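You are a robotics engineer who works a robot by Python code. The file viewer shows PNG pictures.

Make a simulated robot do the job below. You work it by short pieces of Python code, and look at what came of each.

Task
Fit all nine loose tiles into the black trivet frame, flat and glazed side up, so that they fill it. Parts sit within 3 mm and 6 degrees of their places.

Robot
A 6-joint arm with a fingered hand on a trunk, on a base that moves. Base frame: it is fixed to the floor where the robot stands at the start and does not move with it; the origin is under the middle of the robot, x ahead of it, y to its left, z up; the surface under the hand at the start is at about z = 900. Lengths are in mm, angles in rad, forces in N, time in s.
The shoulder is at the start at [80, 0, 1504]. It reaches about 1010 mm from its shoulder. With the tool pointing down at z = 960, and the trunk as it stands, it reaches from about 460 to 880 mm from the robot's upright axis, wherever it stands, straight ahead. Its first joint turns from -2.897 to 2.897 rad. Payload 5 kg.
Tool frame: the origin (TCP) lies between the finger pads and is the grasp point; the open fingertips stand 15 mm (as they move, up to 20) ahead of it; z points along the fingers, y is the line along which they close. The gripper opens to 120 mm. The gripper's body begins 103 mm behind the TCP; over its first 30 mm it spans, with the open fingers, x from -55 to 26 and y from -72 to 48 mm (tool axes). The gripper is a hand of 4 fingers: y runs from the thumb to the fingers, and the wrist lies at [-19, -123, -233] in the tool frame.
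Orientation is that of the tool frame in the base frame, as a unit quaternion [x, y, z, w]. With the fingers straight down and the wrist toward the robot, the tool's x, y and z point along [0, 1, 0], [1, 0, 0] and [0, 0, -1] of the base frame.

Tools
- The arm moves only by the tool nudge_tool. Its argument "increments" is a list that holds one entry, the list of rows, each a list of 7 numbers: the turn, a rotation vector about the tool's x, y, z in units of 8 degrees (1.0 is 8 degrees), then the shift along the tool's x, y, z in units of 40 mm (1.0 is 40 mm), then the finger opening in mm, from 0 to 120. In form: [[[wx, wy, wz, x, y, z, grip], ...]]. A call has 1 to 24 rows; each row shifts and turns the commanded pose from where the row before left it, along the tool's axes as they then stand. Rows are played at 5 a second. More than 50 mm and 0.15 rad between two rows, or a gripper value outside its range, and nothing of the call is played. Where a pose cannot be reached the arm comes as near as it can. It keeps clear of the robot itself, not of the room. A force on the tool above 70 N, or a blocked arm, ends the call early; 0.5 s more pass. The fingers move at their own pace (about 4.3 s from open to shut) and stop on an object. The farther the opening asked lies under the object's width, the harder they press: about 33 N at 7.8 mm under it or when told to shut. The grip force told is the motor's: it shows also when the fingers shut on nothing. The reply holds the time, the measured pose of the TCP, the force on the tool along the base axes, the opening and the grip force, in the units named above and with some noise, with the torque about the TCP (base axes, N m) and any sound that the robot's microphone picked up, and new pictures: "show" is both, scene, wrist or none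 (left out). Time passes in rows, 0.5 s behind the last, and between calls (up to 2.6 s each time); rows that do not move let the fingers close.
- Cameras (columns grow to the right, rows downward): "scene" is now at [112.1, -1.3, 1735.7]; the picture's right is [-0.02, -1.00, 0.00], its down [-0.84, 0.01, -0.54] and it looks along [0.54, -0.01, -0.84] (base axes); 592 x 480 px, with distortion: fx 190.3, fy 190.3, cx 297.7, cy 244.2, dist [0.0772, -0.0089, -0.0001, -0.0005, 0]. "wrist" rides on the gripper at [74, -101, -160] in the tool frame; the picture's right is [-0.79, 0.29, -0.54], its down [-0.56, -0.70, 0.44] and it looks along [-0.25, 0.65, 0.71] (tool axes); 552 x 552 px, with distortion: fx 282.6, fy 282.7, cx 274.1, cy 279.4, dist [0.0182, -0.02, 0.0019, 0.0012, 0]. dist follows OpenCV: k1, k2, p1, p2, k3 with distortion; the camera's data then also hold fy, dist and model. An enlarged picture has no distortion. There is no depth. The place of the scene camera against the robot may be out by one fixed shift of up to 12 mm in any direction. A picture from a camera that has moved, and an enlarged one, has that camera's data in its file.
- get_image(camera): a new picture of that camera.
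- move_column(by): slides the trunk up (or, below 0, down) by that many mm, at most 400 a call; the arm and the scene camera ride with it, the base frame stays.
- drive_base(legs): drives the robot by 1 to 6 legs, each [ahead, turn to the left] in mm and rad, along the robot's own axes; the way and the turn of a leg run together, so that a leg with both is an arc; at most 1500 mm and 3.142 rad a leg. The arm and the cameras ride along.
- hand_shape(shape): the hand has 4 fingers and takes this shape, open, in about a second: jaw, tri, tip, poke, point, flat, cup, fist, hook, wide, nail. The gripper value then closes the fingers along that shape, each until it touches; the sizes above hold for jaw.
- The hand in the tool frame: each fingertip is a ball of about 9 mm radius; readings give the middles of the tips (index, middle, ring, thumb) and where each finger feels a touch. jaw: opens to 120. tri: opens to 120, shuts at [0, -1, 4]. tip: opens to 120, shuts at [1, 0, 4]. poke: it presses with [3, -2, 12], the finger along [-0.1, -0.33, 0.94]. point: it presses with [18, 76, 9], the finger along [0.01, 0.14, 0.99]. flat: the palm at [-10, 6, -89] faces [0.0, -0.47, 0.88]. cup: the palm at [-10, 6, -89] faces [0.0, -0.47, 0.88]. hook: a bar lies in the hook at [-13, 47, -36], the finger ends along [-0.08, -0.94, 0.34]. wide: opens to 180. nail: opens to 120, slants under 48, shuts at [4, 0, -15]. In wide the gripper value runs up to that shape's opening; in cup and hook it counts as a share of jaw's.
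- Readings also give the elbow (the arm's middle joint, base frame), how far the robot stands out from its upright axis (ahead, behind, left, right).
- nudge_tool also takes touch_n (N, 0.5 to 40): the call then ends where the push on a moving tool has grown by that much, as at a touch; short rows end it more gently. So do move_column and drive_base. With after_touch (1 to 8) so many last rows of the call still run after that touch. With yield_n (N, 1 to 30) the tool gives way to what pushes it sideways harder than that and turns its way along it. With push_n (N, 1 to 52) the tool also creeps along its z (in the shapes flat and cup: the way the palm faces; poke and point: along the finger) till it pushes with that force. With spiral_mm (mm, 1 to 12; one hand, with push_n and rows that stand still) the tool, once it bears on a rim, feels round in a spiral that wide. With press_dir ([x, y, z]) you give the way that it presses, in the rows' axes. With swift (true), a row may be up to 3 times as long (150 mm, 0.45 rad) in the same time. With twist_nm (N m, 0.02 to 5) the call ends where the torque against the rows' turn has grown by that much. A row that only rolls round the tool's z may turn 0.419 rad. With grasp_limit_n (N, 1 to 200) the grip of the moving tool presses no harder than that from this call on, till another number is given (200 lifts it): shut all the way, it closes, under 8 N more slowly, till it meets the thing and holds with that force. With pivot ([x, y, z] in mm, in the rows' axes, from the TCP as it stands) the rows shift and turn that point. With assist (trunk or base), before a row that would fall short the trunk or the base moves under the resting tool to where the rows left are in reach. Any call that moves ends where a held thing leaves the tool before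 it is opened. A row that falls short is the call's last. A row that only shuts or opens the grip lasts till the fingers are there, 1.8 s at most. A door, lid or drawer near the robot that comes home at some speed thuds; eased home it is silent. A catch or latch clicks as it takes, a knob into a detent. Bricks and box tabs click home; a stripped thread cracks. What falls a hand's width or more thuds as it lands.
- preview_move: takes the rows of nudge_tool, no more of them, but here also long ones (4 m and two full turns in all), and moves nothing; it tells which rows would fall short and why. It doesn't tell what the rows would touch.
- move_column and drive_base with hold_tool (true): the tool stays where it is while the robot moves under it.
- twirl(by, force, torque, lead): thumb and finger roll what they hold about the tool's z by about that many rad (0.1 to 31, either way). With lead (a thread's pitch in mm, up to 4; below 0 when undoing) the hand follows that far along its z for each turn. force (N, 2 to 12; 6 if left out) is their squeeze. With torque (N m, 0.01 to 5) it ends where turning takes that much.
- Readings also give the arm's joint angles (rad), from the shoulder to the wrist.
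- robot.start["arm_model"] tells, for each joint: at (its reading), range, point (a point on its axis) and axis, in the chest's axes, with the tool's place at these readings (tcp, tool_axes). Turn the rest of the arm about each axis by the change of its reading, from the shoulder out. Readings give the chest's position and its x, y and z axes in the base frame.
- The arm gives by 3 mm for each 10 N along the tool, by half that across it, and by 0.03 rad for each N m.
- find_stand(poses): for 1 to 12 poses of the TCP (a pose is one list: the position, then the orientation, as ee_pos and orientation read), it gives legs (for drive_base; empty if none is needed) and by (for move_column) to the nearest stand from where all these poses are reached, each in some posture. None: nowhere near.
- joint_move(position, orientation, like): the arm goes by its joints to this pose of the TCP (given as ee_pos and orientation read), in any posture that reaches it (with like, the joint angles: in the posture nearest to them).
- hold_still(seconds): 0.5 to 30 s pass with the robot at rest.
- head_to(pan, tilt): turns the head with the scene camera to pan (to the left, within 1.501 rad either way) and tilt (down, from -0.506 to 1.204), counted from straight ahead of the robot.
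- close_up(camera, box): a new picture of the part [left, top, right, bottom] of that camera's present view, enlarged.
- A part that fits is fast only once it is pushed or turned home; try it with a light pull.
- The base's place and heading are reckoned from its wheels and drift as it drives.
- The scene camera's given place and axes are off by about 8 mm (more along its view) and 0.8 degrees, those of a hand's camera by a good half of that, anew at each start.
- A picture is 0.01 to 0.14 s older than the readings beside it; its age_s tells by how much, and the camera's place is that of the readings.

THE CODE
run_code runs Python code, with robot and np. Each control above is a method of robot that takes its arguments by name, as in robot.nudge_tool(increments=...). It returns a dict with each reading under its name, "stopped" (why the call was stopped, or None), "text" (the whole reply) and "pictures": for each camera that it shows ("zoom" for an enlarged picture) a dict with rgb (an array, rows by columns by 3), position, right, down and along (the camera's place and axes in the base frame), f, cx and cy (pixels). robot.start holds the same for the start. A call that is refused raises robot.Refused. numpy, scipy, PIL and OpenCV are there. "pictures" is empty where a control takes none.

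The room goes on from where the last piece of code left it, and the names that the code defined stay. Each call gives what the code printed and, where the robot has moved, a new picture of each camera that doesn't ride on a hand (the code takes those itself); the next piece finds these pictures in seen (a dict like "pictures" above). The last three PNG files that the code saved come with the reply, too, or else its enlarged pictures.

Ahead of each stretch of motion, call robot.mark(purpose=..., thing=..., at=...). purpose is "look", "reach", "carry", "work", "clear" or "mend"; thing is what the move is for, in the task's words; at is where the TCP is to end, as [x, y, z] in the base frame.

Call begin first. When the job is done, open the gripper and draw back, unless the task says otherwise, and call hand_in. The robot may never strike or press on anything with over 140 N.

Request:
begin()

```text
The code runs in /workdir/runs/start0.
t: 0.0
ee_pos: [673.7, 238.5, 1136.7]
orientation: [0.707, 0.707, 0.0, 0.0]
wrist_force: [-0.5, 0.1, -0.9]
torque: [0.0, -0.04, -0.01]
grip_width: 119.6
gripper_force: 0.1
shape: jaw
fingertips: [[7.9, 68.4, 3.9], [-14.3, 69.3, 4.8], [-35.7, 68.9, -0.1], [0.3, -68.7, 2.7]]
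joint angles: [-0.436, 0.532, 0.0, 1.766, -0.258, -1.695, 0.323]
elbow: [299.4, 101.2, 1174.0]
trunk travel left (down, up): [-783.0, 57.0]
robot x, y, heading: [-1.0, 0.8, 0.001]
stands out: [766.0, 296.0, 338.0, 338.0]
chest position: [0.5, -0.5, 1504.1]
chest axes: [[1.0, 0.0, -0.0001], [0.0, 1.0, -0.0001], [0.0001, 0.0001, 1.0]]
head pan, tilt: [-0.017, 0.998]
at 0 s; pictures: scene
```

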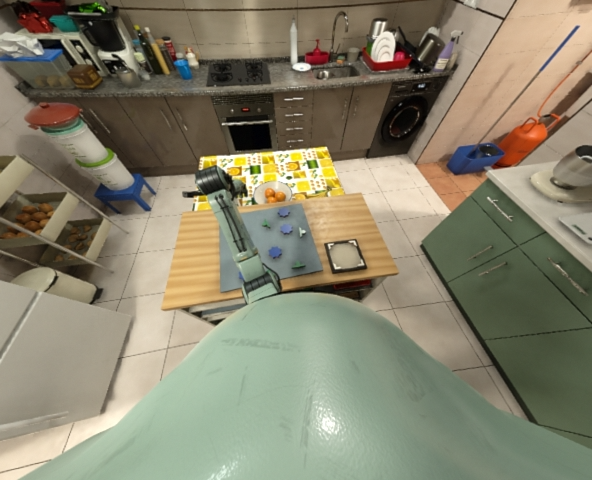

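```python
from PIL import Image
import cv2, json
print(robot.start.keys())
print({k:v for k,v in robot.start['pictures']['scene'].items() if k!='rgb'})
print(robot.start['arm_model'])
r=robot.close_up(camera='scene', box=[200,180,400,320])
print(r['text'])
z=r['pictures']['zoom']; print({k:v for k,v in z.items() if k!='rgb'}, z['rgb'].shape)
Image.fromarray(z['rgb']).save('a.png')
r2=robot.get_image(camera='wrist')
w=r2['pictures']['wrist']; print({k:v for k,v in w.items() if k!='rgb'})
Image.fromarray(w['rgb']).save('b.png')
```

```text
dict_keys(['stopped', 'text', 't', 'ee_pos', 'orientation', 'wrist_force', 'torque', 'grip_width', 'gripper_force', 'shape', 'fingertips', 'joint angles', 'elbow', 'trunk travel left (down, up)', 'robot x, y, heading', 'stands out', 'chest position', 'chest axes', 'head pan, tilt', 'pictures', 'arm_model'])
{'position': array([ 1.1210e+02, -1.3000e+00,  1.7357e+03]), 'right': array([-1.790e-02, -9.998e-01,  1.000e-04]), 'down': array([-0.8406,  0.015 , -0.5415]), 'along': array([ 0.5414, -0.0098, -0.8407]), 'f': 190.3, 'cx': 297.7, 'cy': 244.2, 'fy': 190.3, 'dist': array([ 0.0772, -0.0089, -0.0001, -0.0005,  0.    ]), 'model': 'radial', 'age_s': 0.044}
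{'at': [-0.43546, 0.53163, 0.0, 1.76645, -0.25866, -1.69454, 0.32323], 'range': [[-2.86234, 2.86234], [-1.15192, 2.16421], [0.0, 0.0], [0.03491, 2.56563], [-2.86234, 2.86234], [-2.00713, 2.00713], [-3.00197, 3.00197]], 'point': [[79.8, -0.1, 105.1], [79.9, -0.1, 0.1], [136.0, 26.0, -105.2], [297.2, 101.0, -331.2], [394.2, 146.2, -287.8], [550.7, 219.0, -134.1], [592.9, 219.0, -190.0]], 'axis': [[0.0001, 0.0001, -1.0], [0.4219, -0.9067, 0.0], [0.0, 0.0, 0.0], [0.4219, -0.9067, 0.0], [0.6772, 0.3151, 0.6649], [0.2537, -0.9482, 0.191], [0.6019, 0.0002, -0.7986]], 'slides': [False, False, False, False, False, False, False], 'tcp': [673.7, 238.5, -367.1], 'tool_axes': [[0.0, 1.0, 0.0002], [1.0, 0.0, 0.0], [0.0, 0.0002, -1.0]]}
3.02 times; it has an f, cx and cy of its own
{'position': array([ 1.1210e+02, -1.3000e+00,  1.7357e+03]), 'right': array([-1.790e-02, -9.998e-01,  1.000e-04]), 'down': array([-0.8406,  0.015 , -0.5415]), 'along': array([ 0.5414, -0.0098, -0.8407]), 'f': 574.5, 'cx': 289.2, 'cy': 224.2, 'age_s': 0.044} (483, 592, 3)
{'position': array([ 574. ,  312.6, 1297.1]), 'right': array([ 0.2896, -0.7881,  0.5431]), 'down': array([-0.7   , -0.5614, -0.4414]), 'along': array([ 0.6529, -0.2524, -0.7143]), 'f': 282.6, 'cx': 274.1, 'cy': 279.4, 'fy': 282.7, 'dist': array([ 0.0182, -0.02  ,  0.0019,  0.0012,  0.    ]), 'model': 'radial', 'age_s': 0.028}
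at 0 s; pictures: a.png, b.png
```

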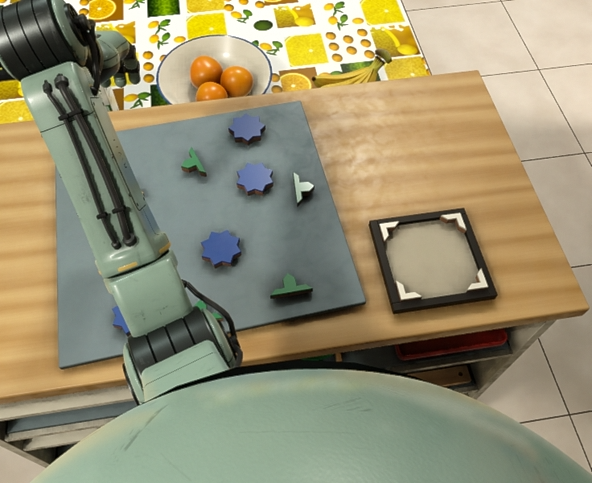

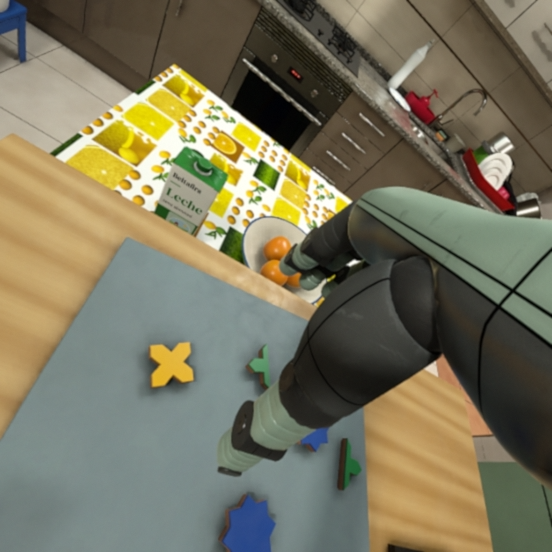

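```python
def zoom(cam, box, name=None):
    r=robot.close_up(camera=cam, box=box)
    z=r['pictures']['zoom']
    if name: Image.fromarray(z['rgb']).save(name)
    return z
zf=zoom('scene',[315,230,377,280],'a.png')
zt1=zoom('scene',[252,200,322,257],'b.png')
zt2=zoom('scene',[225,235,315,300],'c.png')
for z in (zf,zt1,zt2): print({k:v for k,v in z.items() if k!='rgb'}, z['rgb'].shape)
```

```text
{'position': array([ 1.1210e+02, -1.3000e+00,  1.7357e+03]), 'right': array([-1.790e-02, -9.998e-01,  1.000e-04]), 'down': array([-0.8406,  0.015 , -0.5415]), 'along': array([ 0.5414, -0.0098, -0.8407]), 'f': 1840.4, 'cx': -166.4, 'cy': 137.3, 'age_s': 0.044} (483, 592, 3)
{'position': array([ 1.1210e+02, -1.3000e+00,  1.7357e+03]), 'right': array([-1.790e-02, -9.998e-01,  1.000e-04]), 'down': array([-0.8406,  0.015 , -0.5415]), 'along': array([ 0.5414, -0.0098, -0.8407]), 'f': 1615.3, 'cx': 385.8, 'cy': 373.6, 'age_s': 0.044} (483, 592, 3)
{'position': array([ 1.1210e+02, -1.3000e+00,  1.7357e+03]), 'right': array([-1.790e-02, -9.998e-01,  1.000e-04]), 'down': array([-0.8406,  0.015 , -0.5415]), 'along': array([ 0.5414, -0.0098, -0.8407]), 'f': 1264.0, 'cx': 477.1, 'cy': 87.7, 'age_s': 0.044} (483, 592, 3)
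at 0 s; pictures: a.png, b.png, c.png
```

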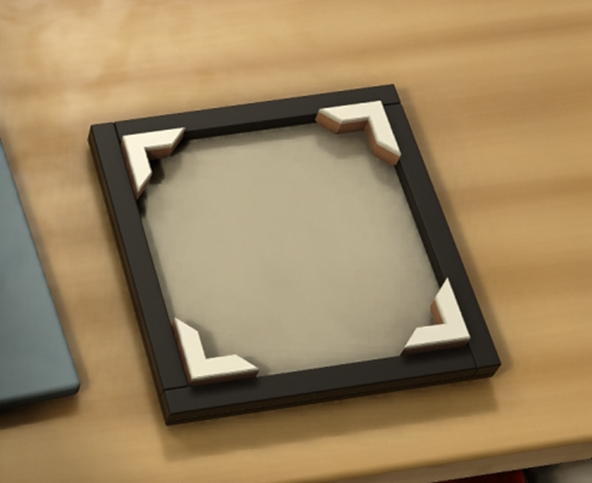

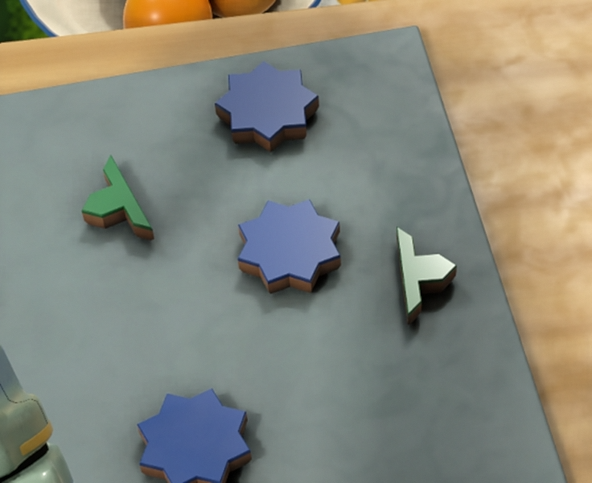

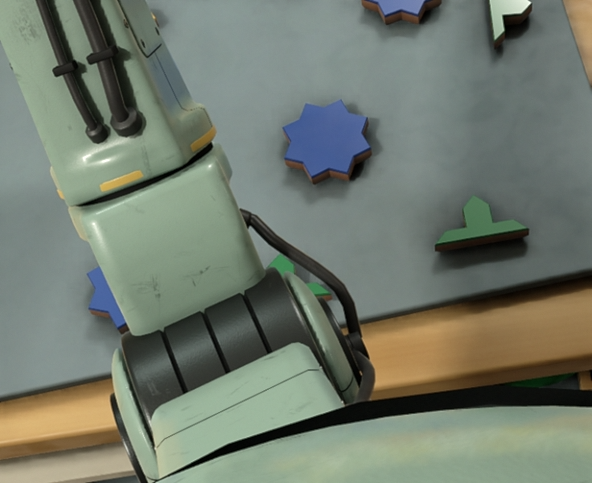

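```python
zw1=zoom('wrist',[125,320,217,412],'a.png')
zw2=zoom('wrist',[195,390,315,510],'b.png')
zw3=zoom('wrist',[200,372,380,552],'c.png')
def ray(c,uv):
    uv=np.atleast_2d(np.array(uv,float))
    if 'dist' in c:
        K=np.array([[c['f'],0,c['cx']],[0,c.get('fy',c['f']),c['cy']],[0,0,1]])
        n=cv2.undistortPoints(uv.reshape(-1,1,2),K,np.array(c['dist'])).reshape(-1,2)
    else:
        n=(uv-[c['cx'],c['cy']])/c['f']
    return n[:,:1]*c['right']+n[:,1:]*c['down']+c['along']
def onz(c,uv,z):
    d=ray(c,uv); t=(z-c['position'][2])/d[:,2]
    return c['position']+d*t[:,None]
np.set_printoptions(precision=2,suppress=True,linewidth=150)
P=onz(zf,[[122,136],[381,101],[470,338],[190,379]],915); print(P, np.linalg.norm(P-np.roll(P,1,0),axis=1))
P=onz(zf,[[90,126],[394,85],[500,363],[167,415]],915); print(P, np.linalg.norm(P-np.roll(P,1,0),axis=1))
print(onz(zt1,[[266,100],[289,240],[120,200],[420,270],[194,432]],915))
P=onz(zt1,[[215,104],[319,96],[264,61],[269,138]],915);print(P,np.linalg.norm(P[0]-P[1]),np.linalg.norm(P[2]-P[3]))
print(onz(zt2,[[326,137],[480,228],[290,280],[125,290]],915))
print(onz(w,[[171,364],[250,527]],915))
```

```text
[[ 638.71 -163.9   915.  ]
 [ 658.57 -305.33  915.  ]
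 [ 516.69 -324.11  915.  ]
 [ 496.92 -182.62  915.  ]] [143.02 142.82 143.12 142.86]
[[ 645.34 -147.51  915.  ]
 [ 668.83 -314.22  915.  ]
 [ 502.81 -336.05  915.  ]
 [ 478.07 -169.16  915.  ]] [168.66 168.35 167.45 168.72]
[[862.8   66.43 915.  ]
 [743.15  49.1  915.  ]
 [777.75 159.28 915.  ]
 [717.91 -33.81 915.  ]
 [601.62 103.12 915.  ]]
[[859.8  100.87 915.  ]
 [865.79  30.5  915.  ]
 [898.8   68.61 915.  ]
 [828.91  63.68 915.  ]] 70.6304296390481 70.06536993153395
[[598.48 103.74 915.  ]
 [520.31 -10.8  915.  ]
 [482.1  123.59 915.  ]
 [476.57 238.62 915.  ]]
[[698.15 263.96 915.  ]
 [580.42  87.93 915.  ]]
at 0 s; pictures: a.png, b.png, c.png
```

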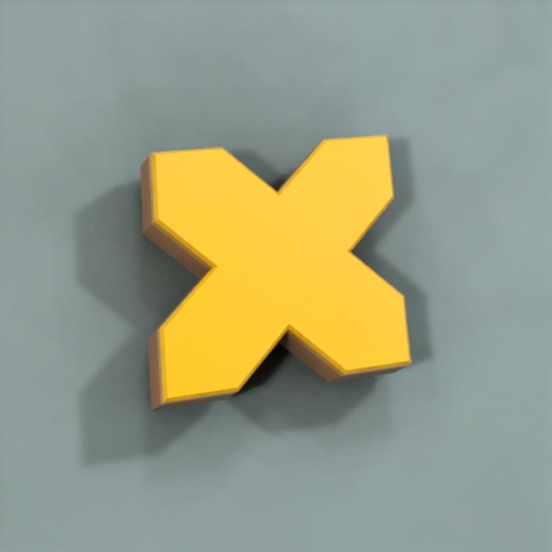

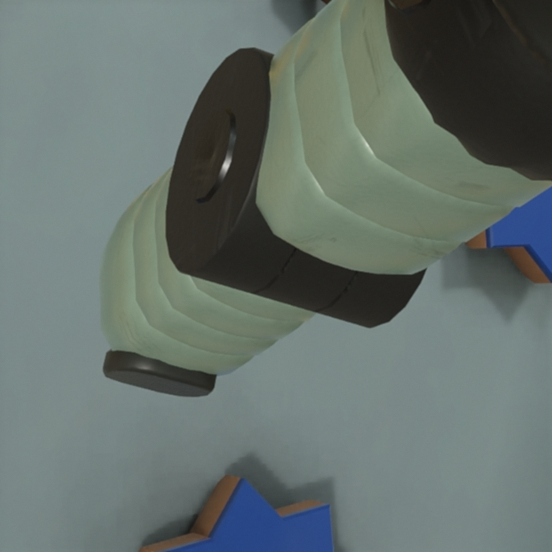

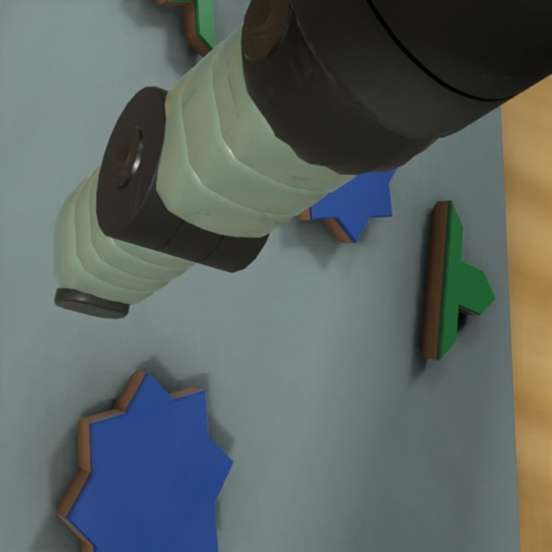

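```python
zw4=zoom('wrist',[315,430,385,500],'a.png')
z5=zoom('scene',[274,217,312,248],'b.png')
z6=zoom('scene',[342,234,366,254],'c.png')
```

```text
at 0 s; pictures: a.png, b.png, c.png
```

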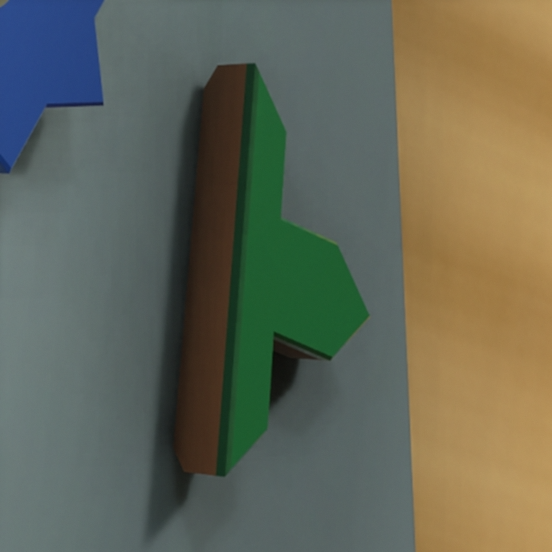

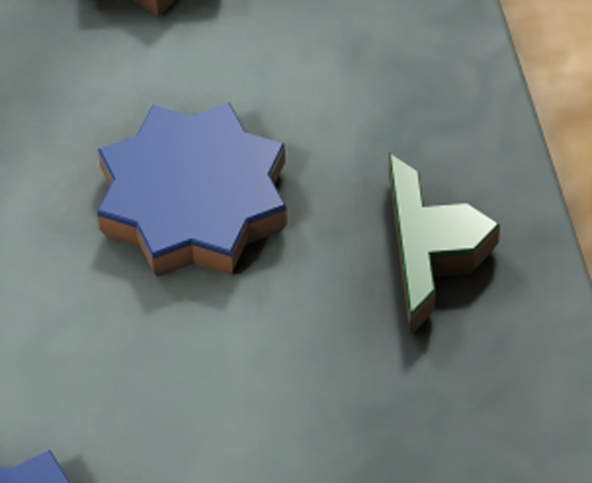

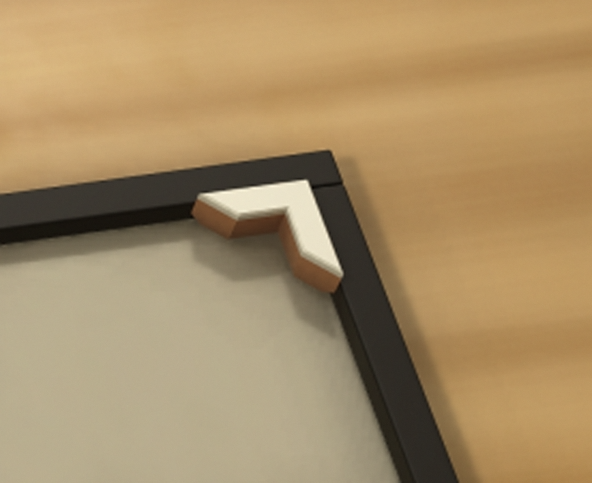

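```python
lib = r'''
import numpy as np, cv2
from PIL import Image
from scipy.spatial.transform import Rotation as Rot
from scipy.optimize import least_squares
from scipy.ndimage import map_coordinates, gaussian_filter, gaussian_filter1d
S2=np.sqrt(2); WQ=(1-1/S2)/2
def ideal(kind,p):
    w=WQ*p; h=p/2
    if kind=='S':
        a=np.arange(16)*np.pi/8; r=np.where(np.arange(16)%2==0,h,h*0.76537)
        return np.c_[r*np.cos(a),r*np.sin(a)]
    if kind=='X':
        q=np.array([[h-w,-w],[h,0],[h-w,w],[w,w]]); o=[]
        for k in range(4):
            o.append(q); q=q@np.array([[0,1],[-1,0]])
        return np.vstack(o)
    if kind=='H': # stem along +x, base line x=0
        return np.array([[0,-h],[w,-h+w],[w,-w],[h-w,-w],[h,0],[h-w,w],[w,w],[w,h-w],[0,h]])
    if kind=='Q': # corner at origin, arms along +x,+y
        return np.array([[0,0],[h,0],[h-w,w],[w,w],[w,h-w],[0,h]])
def normals(P):
    e=np.roll(P,-1,0)-P; e/=np.linalg.norm(e,axis=1)[:,None]
    return np.c_[e[:,1],-e[:,0]]
def inset(P,g):
    n=normals(P); m=np.roll(n,1,0)
    return P-g*(n+m)/(1+(n*m).sum(1))[:,None]
def camR(c): 
    R=np.array([c['right'],c['down'],c['along']],float).T
    u,s,vt=np.linalg.svd(R); return u@vt
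def proj(c,X):
    Y=(np.atleast_2d(X)-c['position'])@np.array([c['right'],c['down'],c['along']]).T
    x=Y[:,0]/Y[:,2]; y=Y[:,1]/Y[:,2]
    if 'dist' in c:
        k1,k2,p1,p2,k3=c['dist']; r2=x*x+y*y; k=1+k1*r2+k2*r2*r2
        x,y=x*k+2*p1*x*y+p2*(r2+2*x*x), y*k+p1*(r2+2*y*y)+2*p2*x*y
    return np.c_[c['f']*x+c['cx'],c.get('fy',c['f'])*y+c['cy']]
def poseR(q):
    R=Rot.from_euler('z',q[3]).as_matrix()
    if len(q)>4: R=Rot.from_rotvec([q[4],q[5],0]).as_matrix()@R
    return R
def score(rgb,kind):
    I=rgb.astype(float); R,G,B=I[...,0],I[...,1],I[...,2]; s=I.sum(2)+25
    if kind=='S': return (B-np.maximum(R,G))/s*3
    if kind=='H': return (G-np.maximum(R,B))/s*3
    if kind=='X': return (G-B)/160.
    if kind=='Q': return np.minimum(G,B)/200.
def edge_pts(kind,q,G,cpos,ei,t):
    # 3D points (and tangents, normals) of the glaze outline for edges ei at fractions t
    P=inset(ideal(kind,G['p']),G['g']); n=normals(P); Q=np.roll(P,-1,0)
    R=poseR(q)
    L=P[ei]*(1-t[:,None])+Q[ei]*t[:,None]
    X=np.c_[L,np.zeros(len(L))]@R.T+q[:3]; N=np.c_[n[ei],np.zeros(len(L))]@R.T; U=R[:,2]
    v=cpos-X; k=(N*v).sum(1)/(v@U)
    near=k>0; steep=(~near)&(k>-1); far=k<=-1
    X=X-np.outer(near*G['t']+steep*G['c'],U)-N*(far*G['c'])[:,None]
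    return X,np.cross(U,N),N,k
def samples(kind,G,step=1.5):
    P=inset(ideal(kind,G['p']),G['g']); ln=np.linalg.norm(np.roll(P,-1,0)-P,axis=1)
    ei=[];t=[]
    for i,l in enumerate(ln):
        s=np.arange(1.8,l-1.79,step); s=s+(l-s[0]-s[-1])/2
        ei+= [i]*len(s); t+=list(s/l)
    return np.array(ei),np.array(t)
def img_edges(c,X,T,N):
    u=proj(c,X); d=proj(c,X+T*0.5)-u; d/=np.linalg.norm(d,axis=1)[:,None]
    n=np.c_[d[:,1],-d[:,0]]; sg=np.sign(((proj(c,X+N*0.5)-u)*n).sum(1)); return u,n*sg[:,None]
def detect(c,kind,q,G,rng_mm,thr=0.12,sc=None):
    key='_sc'+(sc or kind)
    if key not in c: c[key]=gaussian_filter(score(c['rgb'],sc or kind),0.8)
    Sx=c[key]; ei,t=samples(kind,G)
    X,T,N,k=edge_pts(kind,q,G,c['position'],ei,t); u,n=img_edges(c,X,T,N)
    ppm=c['f']/((X.mean(0)-c['position'])@c['along']); r=max(rng_mm*ppm,2.5)
    s=np.arange(-r-2,r+2.01,0.25); pts=u[:,None,:]+s[None,:,None]*n[:,None,:]
    H,W=Sx.shape; ins=(pts[...,0].min(1)>1)&(pts[...,0].max(1)<W-2)&(pts[...,1].min(1)>1)&(pts[...,1].max(1)<H-2)
    v=map_coordinates(Sx,[pts[...,1],pts[...,0]],order=1,mode='nearest')
    g=-gaussian_filter1d(v,3,axis=1,order=1); g[:,:8]=-9; g[:,-8:]=-9
    j=g.argmax(1); ii=np.arange(len(j))
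    drop=v[ii,np.clip(j-10,0,None)]-v[ii,np.clip(j+10,None,len(s)-1)]
    ok=ins&(drop>thr)&(j>8)&(j<len(s)-9)&(v[ii,np.clip(j-10,0,None)]>{'S':0.15,'H':0.12,'X':0.35,'Q':0.45}[sc or kind])
    if 'mask' in c:
        pp=pts[ii,j]; ok&=map_coordinates(c['mask'],[pp[:,1],pp[:,0]],order=0,mode='nearest')==0
    return dict(ei=ei[ok],t=t[ok],uv=pts[ii,j][ok],ppm=ppm,n=len(ei))
def resid(c,kind,q,G,D):
    X,T,N,k=edge_pts(kind,q,G,c['position'],D['ei'],D['t']); u,n=img_edges(c,X,T,N)
    return ((D['uv']-u)*n).sum(1)/D['ppm']
def fit(c,kind,q,G,free=(0,1,3),gfree=(),rngs=(5,3,1.5,1),sc=None,thr=0.12):
    q=np.array(q,float); G=dict(G); free=list(free)
    for i,r in enumerate(rngs):
        D=detect(c,kind,q,G,r,thr,sc)
        if len(D['ei'])<6: return q,G,D,9
        gf=gfree if i>0 else ()
        def un(x):
            qq=q.copy(); qq[free]=x[:len(free)]; GG=dict(G); GG.update(zip(gf,x[len(free):])); return qq,GG
        s=least_squares(lambda x: resid(c,kind,*un(x),D),np.r_[q[free],[G[k] for k in gf]],loss='cauchy',f_scale=r*0.2,x_scale='jac')
        q,G=un(s.x)
    e=resid(c,kind,q,G,D)
    return q,G,D,1.48*np.median(abs(e))
def coarse(c,kind,q,G,dxy=10,dth=np.pi,sc=None):
    Sx=np.clip(gaussian_filter(score(c['rgb'],sc or kind),1.5),0,None)
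    P=ideal(kind,G['p']); ei,t=samples(kind,G,3); n=normals(P)
    L=P[ei]*(1-t[:,None])+np.roll(P,-1,0)[ei]*t[:,None]
    A=np.r_[L-2.5*n[ei],L+2.5*n[ei]]; wt=np.r_[np.ones(len(L)),-np.ones(len(L))]
    gx=np.arange(-dxy,dxy+.1,1.5); O=np.array(np.meshgrid(gx,gx)).reshape(2,-1).T
    best=(-1e9,)
    for th in q[3]+np.arange(-dth,dth+1e-6,0.06):
        B=A@np.array([[np.cos(th),np.sin(th)],[-np.sin(th),np.cos(th)]])+q[:2]
        X=(B[None]+O[:,None]).reshape(-1,2); u=proj(c,np.c_[X,np.full(len(X),q[2])])
        v=map_coordinates(Sx,[u[:,1],u[:,0]],order=1).reshape(len(O),-1)@wt
        j=v.argmax()
        if v[j]>best[0]: best=(v[j],np.array([q[0]+O[j,0],q[1]+O[j,1],q[2],th]))
    return best[1]
def draw(c,items,name=None,img=None,col=(255,0,0)):
    im=np.ascontiguousarray(c['rgb'].copy()) if img is None else img
    for kind,q,G,D in items:
        ei,t=samples(kind,G,0.7); X,_,_,_=edge_pts(kind,np.array(q),G,c['position'],ei,t)
        for u in proj(c,X):
            if 0<=u[0]<im.shape[1]-1 and 0<=u[1]<im.shape[0]-1: im[int(round(u[1])),int(round(u[0]))]=col
        if D is not None:
            for u in D['uv']: cv2.circle(im,(int(round(u[0])),int(round(u[1]))),1,(255,0,255),-1)
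    if name: Image.fromarray(im).save(name)
    return im
'''
open('lib.py','w').write(lib); exec(lib)
G0=dict(p=70.,g=0.5,c=0.7,t=2.0)
sc0=robot.start['pictures']['scene']
def zoom_at(cam,full,X,half_mm,minhalf=0):
    X=np.array(X[:3],float); a=np.linspace(0,2*np.pi,16)
    u=proj(full,X+np.c_[np.cos(a),np.sin(a),0*a]*half_mm)
    H,W=full['rgb'].shape[:2]
    m=(u.min(0)+u.max(0))/2; h=max((u.max(0)-u.min(0)).max()/2,minhalf)
    h=min(h,H/2); m=np.clip(m,h,[W-h,H-h])
    return zoom(cam,[int(round(v)) for v in (m[0]-h,m[1]-h,m[0]+h,m[1]+h)])
ZT=925
init={'S1':(zt1,[266,100]),'S2':(zt1,[289,240]),'S3':(zt1,[194,432]),'H1':(zt1,[130,192]),'H2':(zt1,[402,270]),'H3':(zt2,[482,238])}
tiles={}; obs=[]; ims=[]
for k,(c,uv) in init.items():
    X=onz(c,uv,ZT)[0]
    z=zoom_at('scene',sc0,X,50,30)
    sc='Q' if k=='H2' else None
    q=coarse(z,k[0],np.r_[X,0],G0,6,np.pi if k[0]=='H' else np.pi/8,sc=sc)
    q,G,D,e=fit(z,k[0],q,G0,gfree=('p','g'),sc=sc)
    print(k,q[:3],np.degrees(q[3]).round(1),{a:round(b,2) for a,b in G.items()},len(D['ei']),D['n'],round(e,3))
    tiles[k]=q; obs.append(dict(name=k,cam='scene',c=z,D=D,st=robot.start,sc=sc))
    im=draw(z,[(k[0],q,G,None)]); u=proj(z,q[:3])[0].astype(int); ims.append(cv2.resize(im[u[1]-90:u[1]+90,u[0]-90:u[0]+90],None,fx=2,fy=2))
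Image.fromarray(np.vstack([np.hstack(ims[:3]),np.hstack(ims[3:])])).save('a.png')
q=coarse(zw1,'X',np.r_[onz(w,[171,364],ZT)[0],0],G0,6,np.pi/4)
q,G,D,e=fit(zw1,'X',q,G0,gfree=('p','g')); print(q,np.degrees(q[3]),G,e); draw(zw1,[('X',q,G,D)],'b.png'); tiles['X']=q
obs.append(dict(name='X',cam='wrist',c=zw1,D=D,st=robot.start,sc=None))
q=coarse(zw4,'H',tiles['H2'],G0,25,0.2)
q,G,D,e=fit(zw4,'H',q,G0,gfree=('p','g')); print(q,np.degrees(q[3]),G,e); draw(zw4,[('H',q,G,D)],'c.png')
obs.append(dict(name='H2',cam='wrist',c=zw4,D=D,st=robot.start,sc=None))
```

```text
S1 [854.47  65.53 925.  ] 4.4 {'p': np.float64(252.66), 'g': np.float64(64.02), 'c': 0.7, 't': 2.0} 128 128 0.247
S2 [736.21  48.89 925.  ] -21.4 {'p': np.float64(1044.14), 'g': np.float64(344.02), 'c': 0.7, 't': 2.0} 128 128 0.212
S3 [592.82 102.41 925.  ] -15.6 {'p': np.float64(0.11), 'g': np.float64(-24.86), 'c': 0.7, 't': 2.0} 128 128 0.221
H1 [777.37 150.18 925.  ] 116.6 {'p': np.float64(72.27), 'g': np.float64(0.47), 'c': 0.7, 't': 2.0} 107 107 0.024
H2 [712.59 -21.53 925.  ] -85.3 {'p': np.float64(70.61), 'g': np.float64(1.03), 'c': 0.7, 't': 2.0} 100 100 0.216
H3 [508.53 -12.15 925.  ] 9.7 {'p': np.float64(70.64), 'g': np.float64(0.18), 'c': 0.7, 't': 2.0} 109 109 0.011
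[696.81 264.51 925.    -0.17] -9.75413246728506 {'p': np.float64(71.74244253217348), 'g': np.float64(0.5698100399531546), 'c': 0.7, 't': 2.0} 0.08057783681133479
[692.93 -37.11 925.    -1.51] -86.5082475641147 {'p': np.float64(70.54927369872102), 'g': np.float64(-0.14919191985737834), 'c': 0.7, 't': 2.0} 0.03923770685144481
at 0 s; pictures: a.png, b.png, c.png
```

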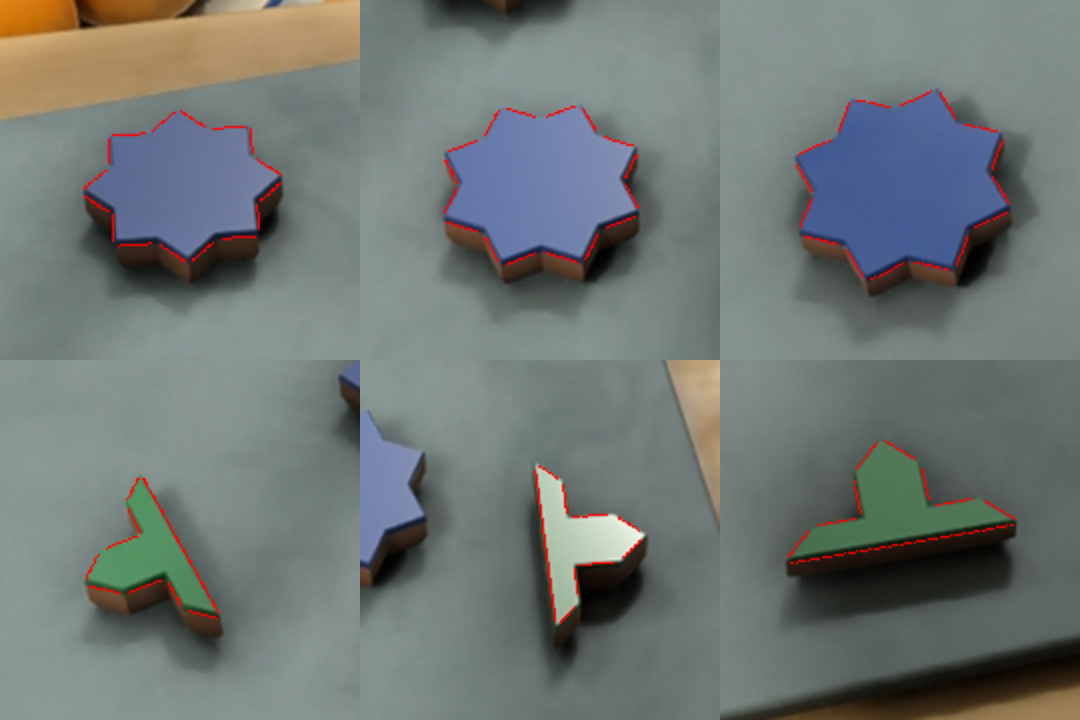

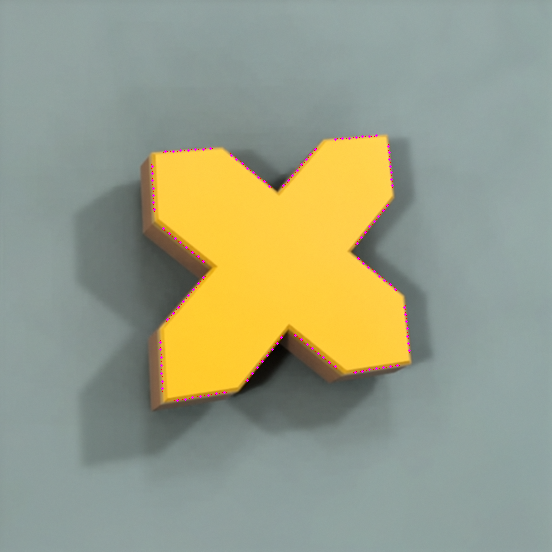

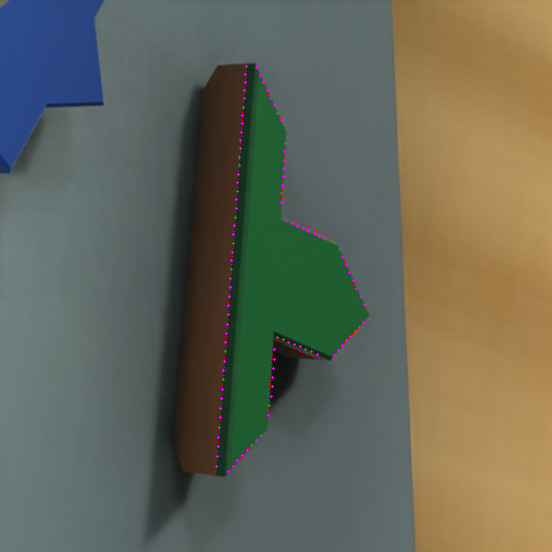

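```python
lib=lib.replace("return (G-B)/160.","return (G-B)/s*3"); open('lib.py','w').write(lib); exec(lib)
zw1.pop('_scX',None)
q,G,D,e=fit(zw1,'X',tiles['X'],G0,gfree=('p','g','t')); print('X',q,G,e); obs[6]['D']=D
qh=coarse(zw4,'H',tiles['H2'],G0,25,0.2)
qh,Gh,D,e=fit(zw4,'H',qh,G0,gfree=('p','g','t','c')); print('H',qh,Gh,e); obs[7]['D']=D
for o in obs[:6]:
    k=o['name']
    q,G,D,e=fit(o['c'],k[0],tiles[k],G0,gfree=('p','t') if k[0]=='S' else ('p','g','t'),sc=o['sc']); print(k,q,{a:round(b,2) for a,b in G.items()},e); o['D']=D; tiles[k]=q
# profile from tip vertices
def prof(uvs):
    def f(x):
        P=inset(ideal('H',Gh['p']),Gh['g']+x[0])[[8,0]]
        X=np.c_[P,[-x[1]]*2]@poseR(qh).T+qh[:3]
        return (proj(zw4,X)-uvs).ravel()
    s=least_squares(f,[0,5]); return s.x,s.fun
print(prof([[247,64],[217,475]]));print(prof([[219,66],[182,471]]));print(prof([[204,90],[176,455]]))
zf=zoom('scene',[318,232,374,278])
P=onz(zf,[[0,0]],915)
cs=np.array([[496.9,-182.6],[516.7,-324.1],[658.6,-305.3],[638.7,-163.9]])
its=[]
for i,cn in enumerate(cs):
    q=np.r_[cn,915,np.radians(8-90+90*i)]
    q,G,D,e=fit(zf,'Q',q,dict(p=72,g=0.5,c=0.7,t=2.5),gfree=('p','g'),rngs=(3,2,1.5,1)); print(q,np.degrees(q[3]),G,e); its.append(('Q',q,G,None))
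draw(zf,its,'a.png')
Image.fromarray(cv2.resize(np.vstack([zw4['rgb'][40:140,170:290],zw4['rgb'][400:500,150:270]]),None,fx=5,fy=5,interpolation=cv2.INTER_CUBIC)).save('b.png')
```

```text
X [696.82 264.46 925.    -0.17] {'p': np.float64(71.1447350509216), 'g': np.float64(0.31477763141297604), 'c': 0.7, 't': np.float64(1.9760319465605045)} 0.06510355289524775
H [694.49 -42.15 925.    -1.51] {'p': np.float64(72.75316180452577), 'g': np.float64(1.0430401966141145), 'c': np.float64(4.971105558556669), 't': np.float64(8.646282282633846)} 0.09543936672647112
S1 [854.9   65.6  925.     0.08] {'p': np.float64(72.2), 'g': 0.5, 'c': 0.7, 't': np.float64(2.9)} 0.1601123666280207
S2 [736.59  48.85 925.    -0.38] {'p': np.float64(71.79), 'g': 0.5, 'c': 0.7, 't': np.float64(3.07)} 0.021105574432325188
S3 [593.12 102.48 925.    -0.27] {'p': np.float64(71.23), 'g': 0.5, 'c': 0.7, 't': np.float64(3.09)} 0.2029452672563255
H1 [777.84 150.36 925.     2.04] {'p': np.float64(71.66), 'g': np.float64(0.53), 'c': 0.7, 't': np.float64(2.91)} 0.07141262466853913
H2 [712.32 -21.5  925.    -1.49] {'p': np.float64(71.22), 'g': np.float64(0.98), 'c': 0.7, 't': np.float64(1.1)} 0.0533149751752635
H3 [508.52 -12.14 925.     0.17] {'p': np.float64(70.66), 'g': np.float64(0.18), 'c': 0.7, 't': np.float64(1.96)} 0.00983063835498482
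(array([-0.55,  7.76]), array([-0.04, -1.09,  0.11, -1.09]))
(array([-0.56, 16.48]), array([-2.26, -1.34,  2.12, -1.  ]))
(array([ 0.8 , 20.81]), array([ 1.37, -5.07, -0.9 , -5.45]))
[ 498.1  -183.38  915.     -1.43] -82.17438893703685 {'p': np.float64(69.82098234748737), 'g': np.float64(0.6392011875927595), 'c': 0.7, 't': 2.5} 0.10905570379950967
[ 518.35 -324.83  915.      0.14] 7.972621462238666 {'p': np.float64(68.3653495775553), 'g': np.float64(0.3210610287348586), 'c': 0.7, 't': 2.5} 0.0896159956797233
[ 660.78 -306.28  915.      1.71] 97.73540836440067 {'p': np.float64(77.22177670765484), 'g': np.float64(1.108458319064507), 'c': 0.7, 't': 2.5} 0.015847677369639646
[ 640.12 -163.98  915.      3.28] 187.98536143802394 {'p': np.float64(69.62545318026218), 'g': np.float64(0.549445846907697), 'c': 0.7, 't': 2.5} 0.04088835134926861
at 0 s; pictures: a.png, b.png
```

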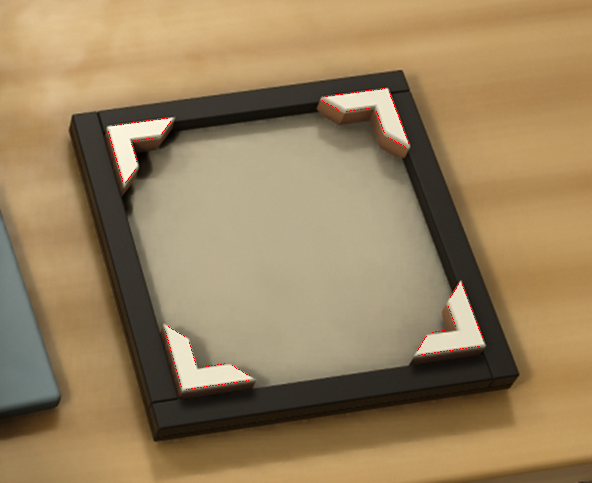

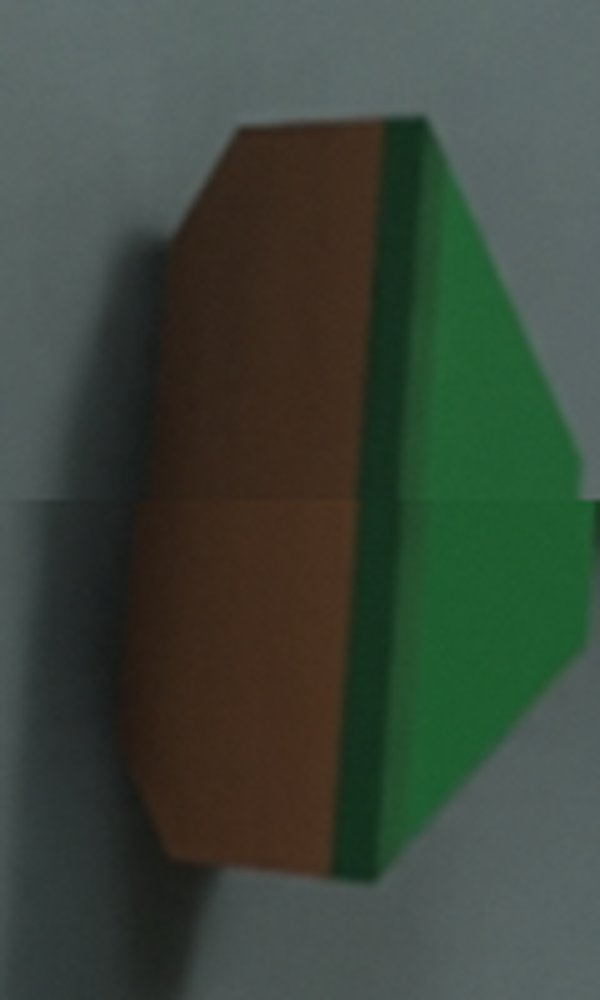

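```python
AM=robot.start['arm_model']; JI=[0,1,3,4,5,6]
def fk(j,chest=np.array([0.5,-0.5,1504.1]),pts=False):
    R=np.eye(3); T=np.zeros(3); out=[]
    for i in range(7):
        a=np.array(AM['axis'][i]); p=np.array(AM['point'][i]); out.append(R@p+T+chest)
        if not a.any(): continue
        Ri=Rot.from_rotvec(a/np.linalg.norm(a)*(j[i]-AM['at'][i])).as_matrix()
        T=T+R@(p-Ri@p); R=R@Ri
    if pts: return np.array(out)
    return R@np.array(AM['tcp'])+T+chest, R@np.array(AM['tool_axes']).T
R0=np.array([[0,1,0],[1,0,0],[0,0,-1.]]).T
def Ryaw(d): return Rot.from_euler('z',d,degrees=True).as_matrix()@R0
lo=np.array(AM['range'])[JI,0]; hi=np.array(AM['range'])[JI,1]
def ik(p,R,j0,chest=np.array([0.5,-0.5,1504.1])):
    j0=np.array(j0,float)
    def f(x):
        j=j0.copy(); j[JI]=x; pp,RR=fk(j,chest)
        return np.r_[pp-p,300*Rot.from_matrix(RR@R.T).as_rotvec()]
    s=least_squares(f,np.clip(j0[JI],lo+1e-4,hi-1e-4),bounds=(lo,hi)); j=j0.copy(); j[JI]=s.x
    return j,np.linalg.norm(s.fun)
for nm,p in dict(frame=[578,-244,915],near=[527,-251,915],far=[630,-237,915],H1=[770,168,922],H2=[714,-41,922],H3=[527,-9,922],H4=[490,125,922],S4=[475,236,922],S1=[854,65,922],X=[697,264,922]).items():
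    p=np.array(p,float); print(nm)
    for sg in (-1,1):
        j=AM['at']; o=[]
        for y in range(0,181,15):
            j,e=ik(p,Ryaw(sg*y),j)
            if y%45==0 or y==105: print('  ',sg*y,j[JI],round(e,1))
```

```text
frame
   0 [ 0.61  0.2   1.59  0.37 -1.26 -0.63] 0.0
   -45 [ 0.41  0.13  1.67 -0.24 -1.21  0.4 ] 0.0
   -90 [ 0.25  0.29  1.47 -0.62 -1.57  1.27] 0.0
   -105 [ 0.23  0.37  1.34 -0.65 -1.7   1.51] 0.0
   -135 [ 0.24  0.56  1.04 -0.58 -1.91  2.  ] 0.0
   -180 [ 0.35  0.93  0.33 -0.22 -1.86  2.8 ] 0.0
   0 [ 0.61  0.2   1.59  0.37 -1.26 -0.63] 0.0
   45 [ 0.68  0.43  1.25  0.64 -1.59 -1.42] 0.0
   90 [ 0.62  0.73  0.72  0.53 -1.82 -2.15] 0.0
   105 [ 0.58  0.86  0.46  0.43 -1.81 -2.41] 0.0
   135 [ 0.49  0.99  0.21  0.18 -1.8  -2.86] 10.4
   180 [ 0.23  1.03  0.03 -0.22 -1.69 -3.  ] 116.6
near
   0 [ 0.69  0.11  1.71  0.41 -1.31 -0.7 ] 0.0
   -45 [ 0.47  0.03  1.8  -0.2  -1.21  0.32] 0.0
   -90 [ 0.29  0.17  1.63 -0.61 -1.58  1.2 ] 0.0
   -105 [ 0.27  0.24  1.53 -0.66 -1.73  1.44] 0.0
   -135 [ 0.28  0.41  1.27 -0.61 -1.96  1.92] 0.0
   -180 [ 0.39  0.75  0.64 -0.25 -2.01  2.72] 19.5
   0 [ 0.69  0.11  1.71  0.41 -1.31 -0.7 ] 0.0
   45 [ 0.75  0.34  1.39  0.65 -1.68 -1.45] 0.0
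   90 [ 0.68  0.59  0.99  0.53 -1.96 -2.14] 0.0
   105 [ 0.63  0.66  0.85  0.43 -2.01 -2.38] 0.6
   135 [ 0.53  0.8   0.57  0.17 -2.01 -2.87] 7.8
   180 [ 0.26  1.    0.03 -0.24 -1.71 -3.  ] 125.0
far
   0 [ 0.54  0.3   1.45  0.34 -1.19 -0.58] 0.0
   -45 [ 0.35  0.25  1.52 -0.28 -1.18  0.46] 0.0
   -90 [ 0.21  0.42  1.27 -0.63 -1.54  1.33] 0.0
   -105 [ 0.2   0.51  1.12 -0.65 -1.65  1.59] 0.0
   -135 [ 0.21  0.75  0.68 -0.55 -1.79  2.12] 0.0
   -180 [ 0.31  1.01  0.21 -0.19 -1.77  2.84] 30.3
   0 [ 0.54  0.3   1.45  0.34 -1.19 -0.58] 0.0
   45 [ 0.62  0.54  1.06  0.64 -1.5  -1.41] 0.0
   90 [ 0.56  0.99  0.21  0.53 -1.56 -2.24] 7.9
   105 [ 0.53  1.    0.21  0.44 -1.64 -2.42] 22.4
   135 [ 0.44  1.02  0.21  0.21 -1.75 -2.82] 39.4
   180 [ 0.21  1.06  0.03 -0.2  -1.65 -3.  ] 116.5
H1
   0 [-0.26  0.55  1.08 -0.18 -1.    0.31] 0.0
   -45 [-0.39  0.74  0.73 -0.63 -1.25  1.31] 0.0
   -90 [-0.4   1.02  0.21 -0.58 -1.43  2.1 ] 45.3
   -105 [-0.39  1.04  0.21 -0.49 -1.52  2.29] 65.6
   -135 [-0.34  1.06  0.21 -0.27 -1.64  2.7 ] 97.9
   -180 [-0.16  1.13  0.08  0.15 -1.6   3.  ] 147.2
   0 [-0.26  0.55  1.08 -0.18 -1.    0.31] 0.0
   45 [-0.11  0.67  0.86  0.45 -1.04 -0.81] 0.0
   90 [-0.07  1.01  0.21  0.68 -1.19 -1.75] 31.5
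   105 [-0.08  1.03  0.21  0.64 -1.3  -1.94] 53.0
   135 [-0.12  1.05  0.21  0.49 -1.49 -2.32] 89.2
   180 [-0.23  1.08  0.21  0.14 -1.67 -2.94] 115.1
H2
   0 [ 0.12  0.34  1.41  0.08 -1.11 -0.13] 0.0
   -45 [-0.06  0.39  1.32 -0.49 -1.29  0.88] 0.0
   -90 [-0.13  0.67  0.86 -0.64 -1.62  1.7 ] 0.0
   -105 [-0.13  0.82  0.56 -0.59 -1.65  1.99] 0.0
   -135 [-0.08  1.02  0.21 -0.4  -1.67  2.48] 29.8
   -180 [ 0.05  1.04  0.22 -0.02 -1.77  3.  ] 67.6
   0 [ 0.12  0.34  1.41  0.08 -1.11 -0.13] 0.0
   45 [ 0.25  0.52  1.12  0.56 -1.31 -1.09] 0.0
   90 [ 0.24  1.    0.21  0.63 -1.41 -1.98] 5.6
   105 [ 0.22  1.01  0.21  0.56 -1.51 -2.17] 24.5
   135 [ 0.15  1.03  0.21  0.37 -1.66 -2.55] 52.5
   180 [-0.01  1.05  0.2  -0.01 -1.75 -3.  ] 77.9
H3
   0 [ 0.09 -0.12  1.98  0.05 -1.22 -0.09] 0.0
   -45 [-0.19 -0.06  1.92 -0.52 -1.47  0.92] 0.0
   -90 [-0.26  0.16  1.66 -0.67 -1.93  1.63] 0.0
   -105 [-0.24  0.23  1.55 -0.63 -2.01  1.86] 12.2
   -135 [-0.16  0.4   1.18 -0.44 -2.01  2.39] 64.3
   -180 [ 0.02  0.81  0.44 -0.01 -2.01  3.  ] 73.1
   0 [ 0.09 -0.12  1.98  0.05 -1.22 -0.09] 0.0
   45 [ 0.28  0.03  1.82  0.56 -1.51 -1.01] 0.0
   90 [ 0.27  0.26  1.52  0.66 -1.9  -1.66] 0.0
   105 [ 0.24  0.34  1.41  0.62 -2.01 -1.88] 1.7
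   135 [ 0.14  0.53  0.99  0.43 -2.01 -2.38] 49.0
   180 [-0.05  0.8   0.47  0.03 -2.01 -3.  ] 65.0
H4
   0 [-0.35 -0.17  2.03 -0.22 -1.25  0.36] 0.0
   -45 [-0.57 -0.02  1.88 -0.63 -1.67  1.23] 0.0
   -90 [-0.56  0.18  1.59 -0.62 -2.01  1.91] 23.9
   -105 [-0.51  0.24  1.46 -0.54 -2.01  2.16] 53.4
   -135 [-0.44  0.71  0.58 -0.23 -2.01  2.79] 80.6
   -180 [-0.16  0.98  0.03  0.15 -1.82  3.  ] 120.9
   0 [-0.35 -0.17  2.03 -0.22 -1.25  0.36] 0.0
   45 [-0.07 -0.09  1.95  0.41 -1.36 -0.69] 0.0
   90 [-0.01  0.13  1.7   0.66 -1.77 -1.41] 0.0
   105 [-0.03  0.21  1.6   0.67 -1.9  -1.61] 0.0
   135 [-0.11  0.33  1.36  0.57 -2.01 -2.05] 31.5
   180 [-0.27  0.76  0.52  0.18 -2.01 -2.85] 69.3
S4
   0 [-0.67 -0.07  1.93 -0.4  -1.35  0.66] 0.0
   -45 [-0.81  0.12  1.71 -0.66 -1.79  1.43] 0.0
   -90 [-0.75  0.34  1.32 -0.54 -2.01  2.15] 40.6
   -105 [-0.71  0.5   1.02 -0.41 -2.01  2.45] 59.4
   -135 [-0.62  0.8   0.48 -0.11 -2.01  2.98] 54.0
   -180 [-0.31  0.98  0.03  0.28 -1.77  3.  ] 151.0
   0 [-0.67 -0.07  1.93 -0.4  -1.35  0.66] 0.0
   45 [-0.4  -0.07  1.92  0.24 -1.26 -0.39] 0.0
   90 [-0.27  0.13  1.7   0.62 -1.62 -1.2 ] 0.0
   105 [-0.27  0.21  1.6   0.66 -1.75 -1.42] 0.0
   135 [-0.32  0.36  1.38  0.63 -1.98 -1.85] 0.0
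   180 [-0.46  0.7   0.68  0.31 -2.01 -2.62] 46.6
S1
   0 [-0.07  0.83  0.55 -0.06 -0.74  0.1 ] 0.0
   -45 [-0.2   1.    0.21 -0.68 -0.91  1.33] 16.6
   -90 [-0.23  1.04  0.21 -0.63 -1.29  1.97] 78.9
   -105 [-0.23  1.05  0.21 -0.55 -1.39  2.16] 100.0
   -135 [-0.19  1.08  0.21 -0.35 -1.54  2.56] 136.0
   -180 [-0.05  1.11  0.19  0.06 -1.59  3.  ] 171.3
   0 [-0.07  0.83  0.55 -0.06 -0.74  0.1 ] 0.0
   45 [ 0.04  1.    0.21  0.63 -0.8  -1.17] 26.9
   90 [ 0.06  1.04  0.21  0.66 -1.17 -1.85] 90.7
   105 [ 0.05  1.06  0.21  0.61 -1.28 -2.04] 111.0
   135 [ 0.01  1.08  0.21  0.43 -1.46 -2.43] 143.7
   180 [-0.11  1.1   0.22  0.06 -1.6  -3.  ] 163.0
X
   0 [-0.46  0.44  1.25 -0.3  -1.12  0.51] 0.0
   -45 [-0.58  0.65  0.89 -0.64 -1.42  1.42] 0.0
   -90 [-0.57  1.01  0.21 -0.53 -1.54  2.23] 31.8
   -105 [-0.55  1.03  0.21 -0.43 -1.61  2.43] 50.6
   -135 [-0.49  1.05  0.21 -0.18 -1.71  2.84] 78.2
   -180 [-0.27  1.12  0.03  0.25 -1.59  3.  ] 151.7
   0 [-0.46  0.44  1.25 -0.3  -1.12  0.51] 0.0
   45 [-0.29  0.49  1.17  0.33 -1.1  -0.56] 0.0
   90 [-0.22  0.82  0.56  0.66 -1.29 -1.51] 0.0
   105 [-0.22  1.    0.21  0.67 -1.28 -1.83] 13.1
   135 [-0.26  1.03  0.21  0.54 -1.48 -2.2 ] 52.4
   180 [-0.37  1.06  0.21  0.22 -1.69 -2.8 ] 86.2
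at 0 s; pictures: none, as the robot has not moved
```

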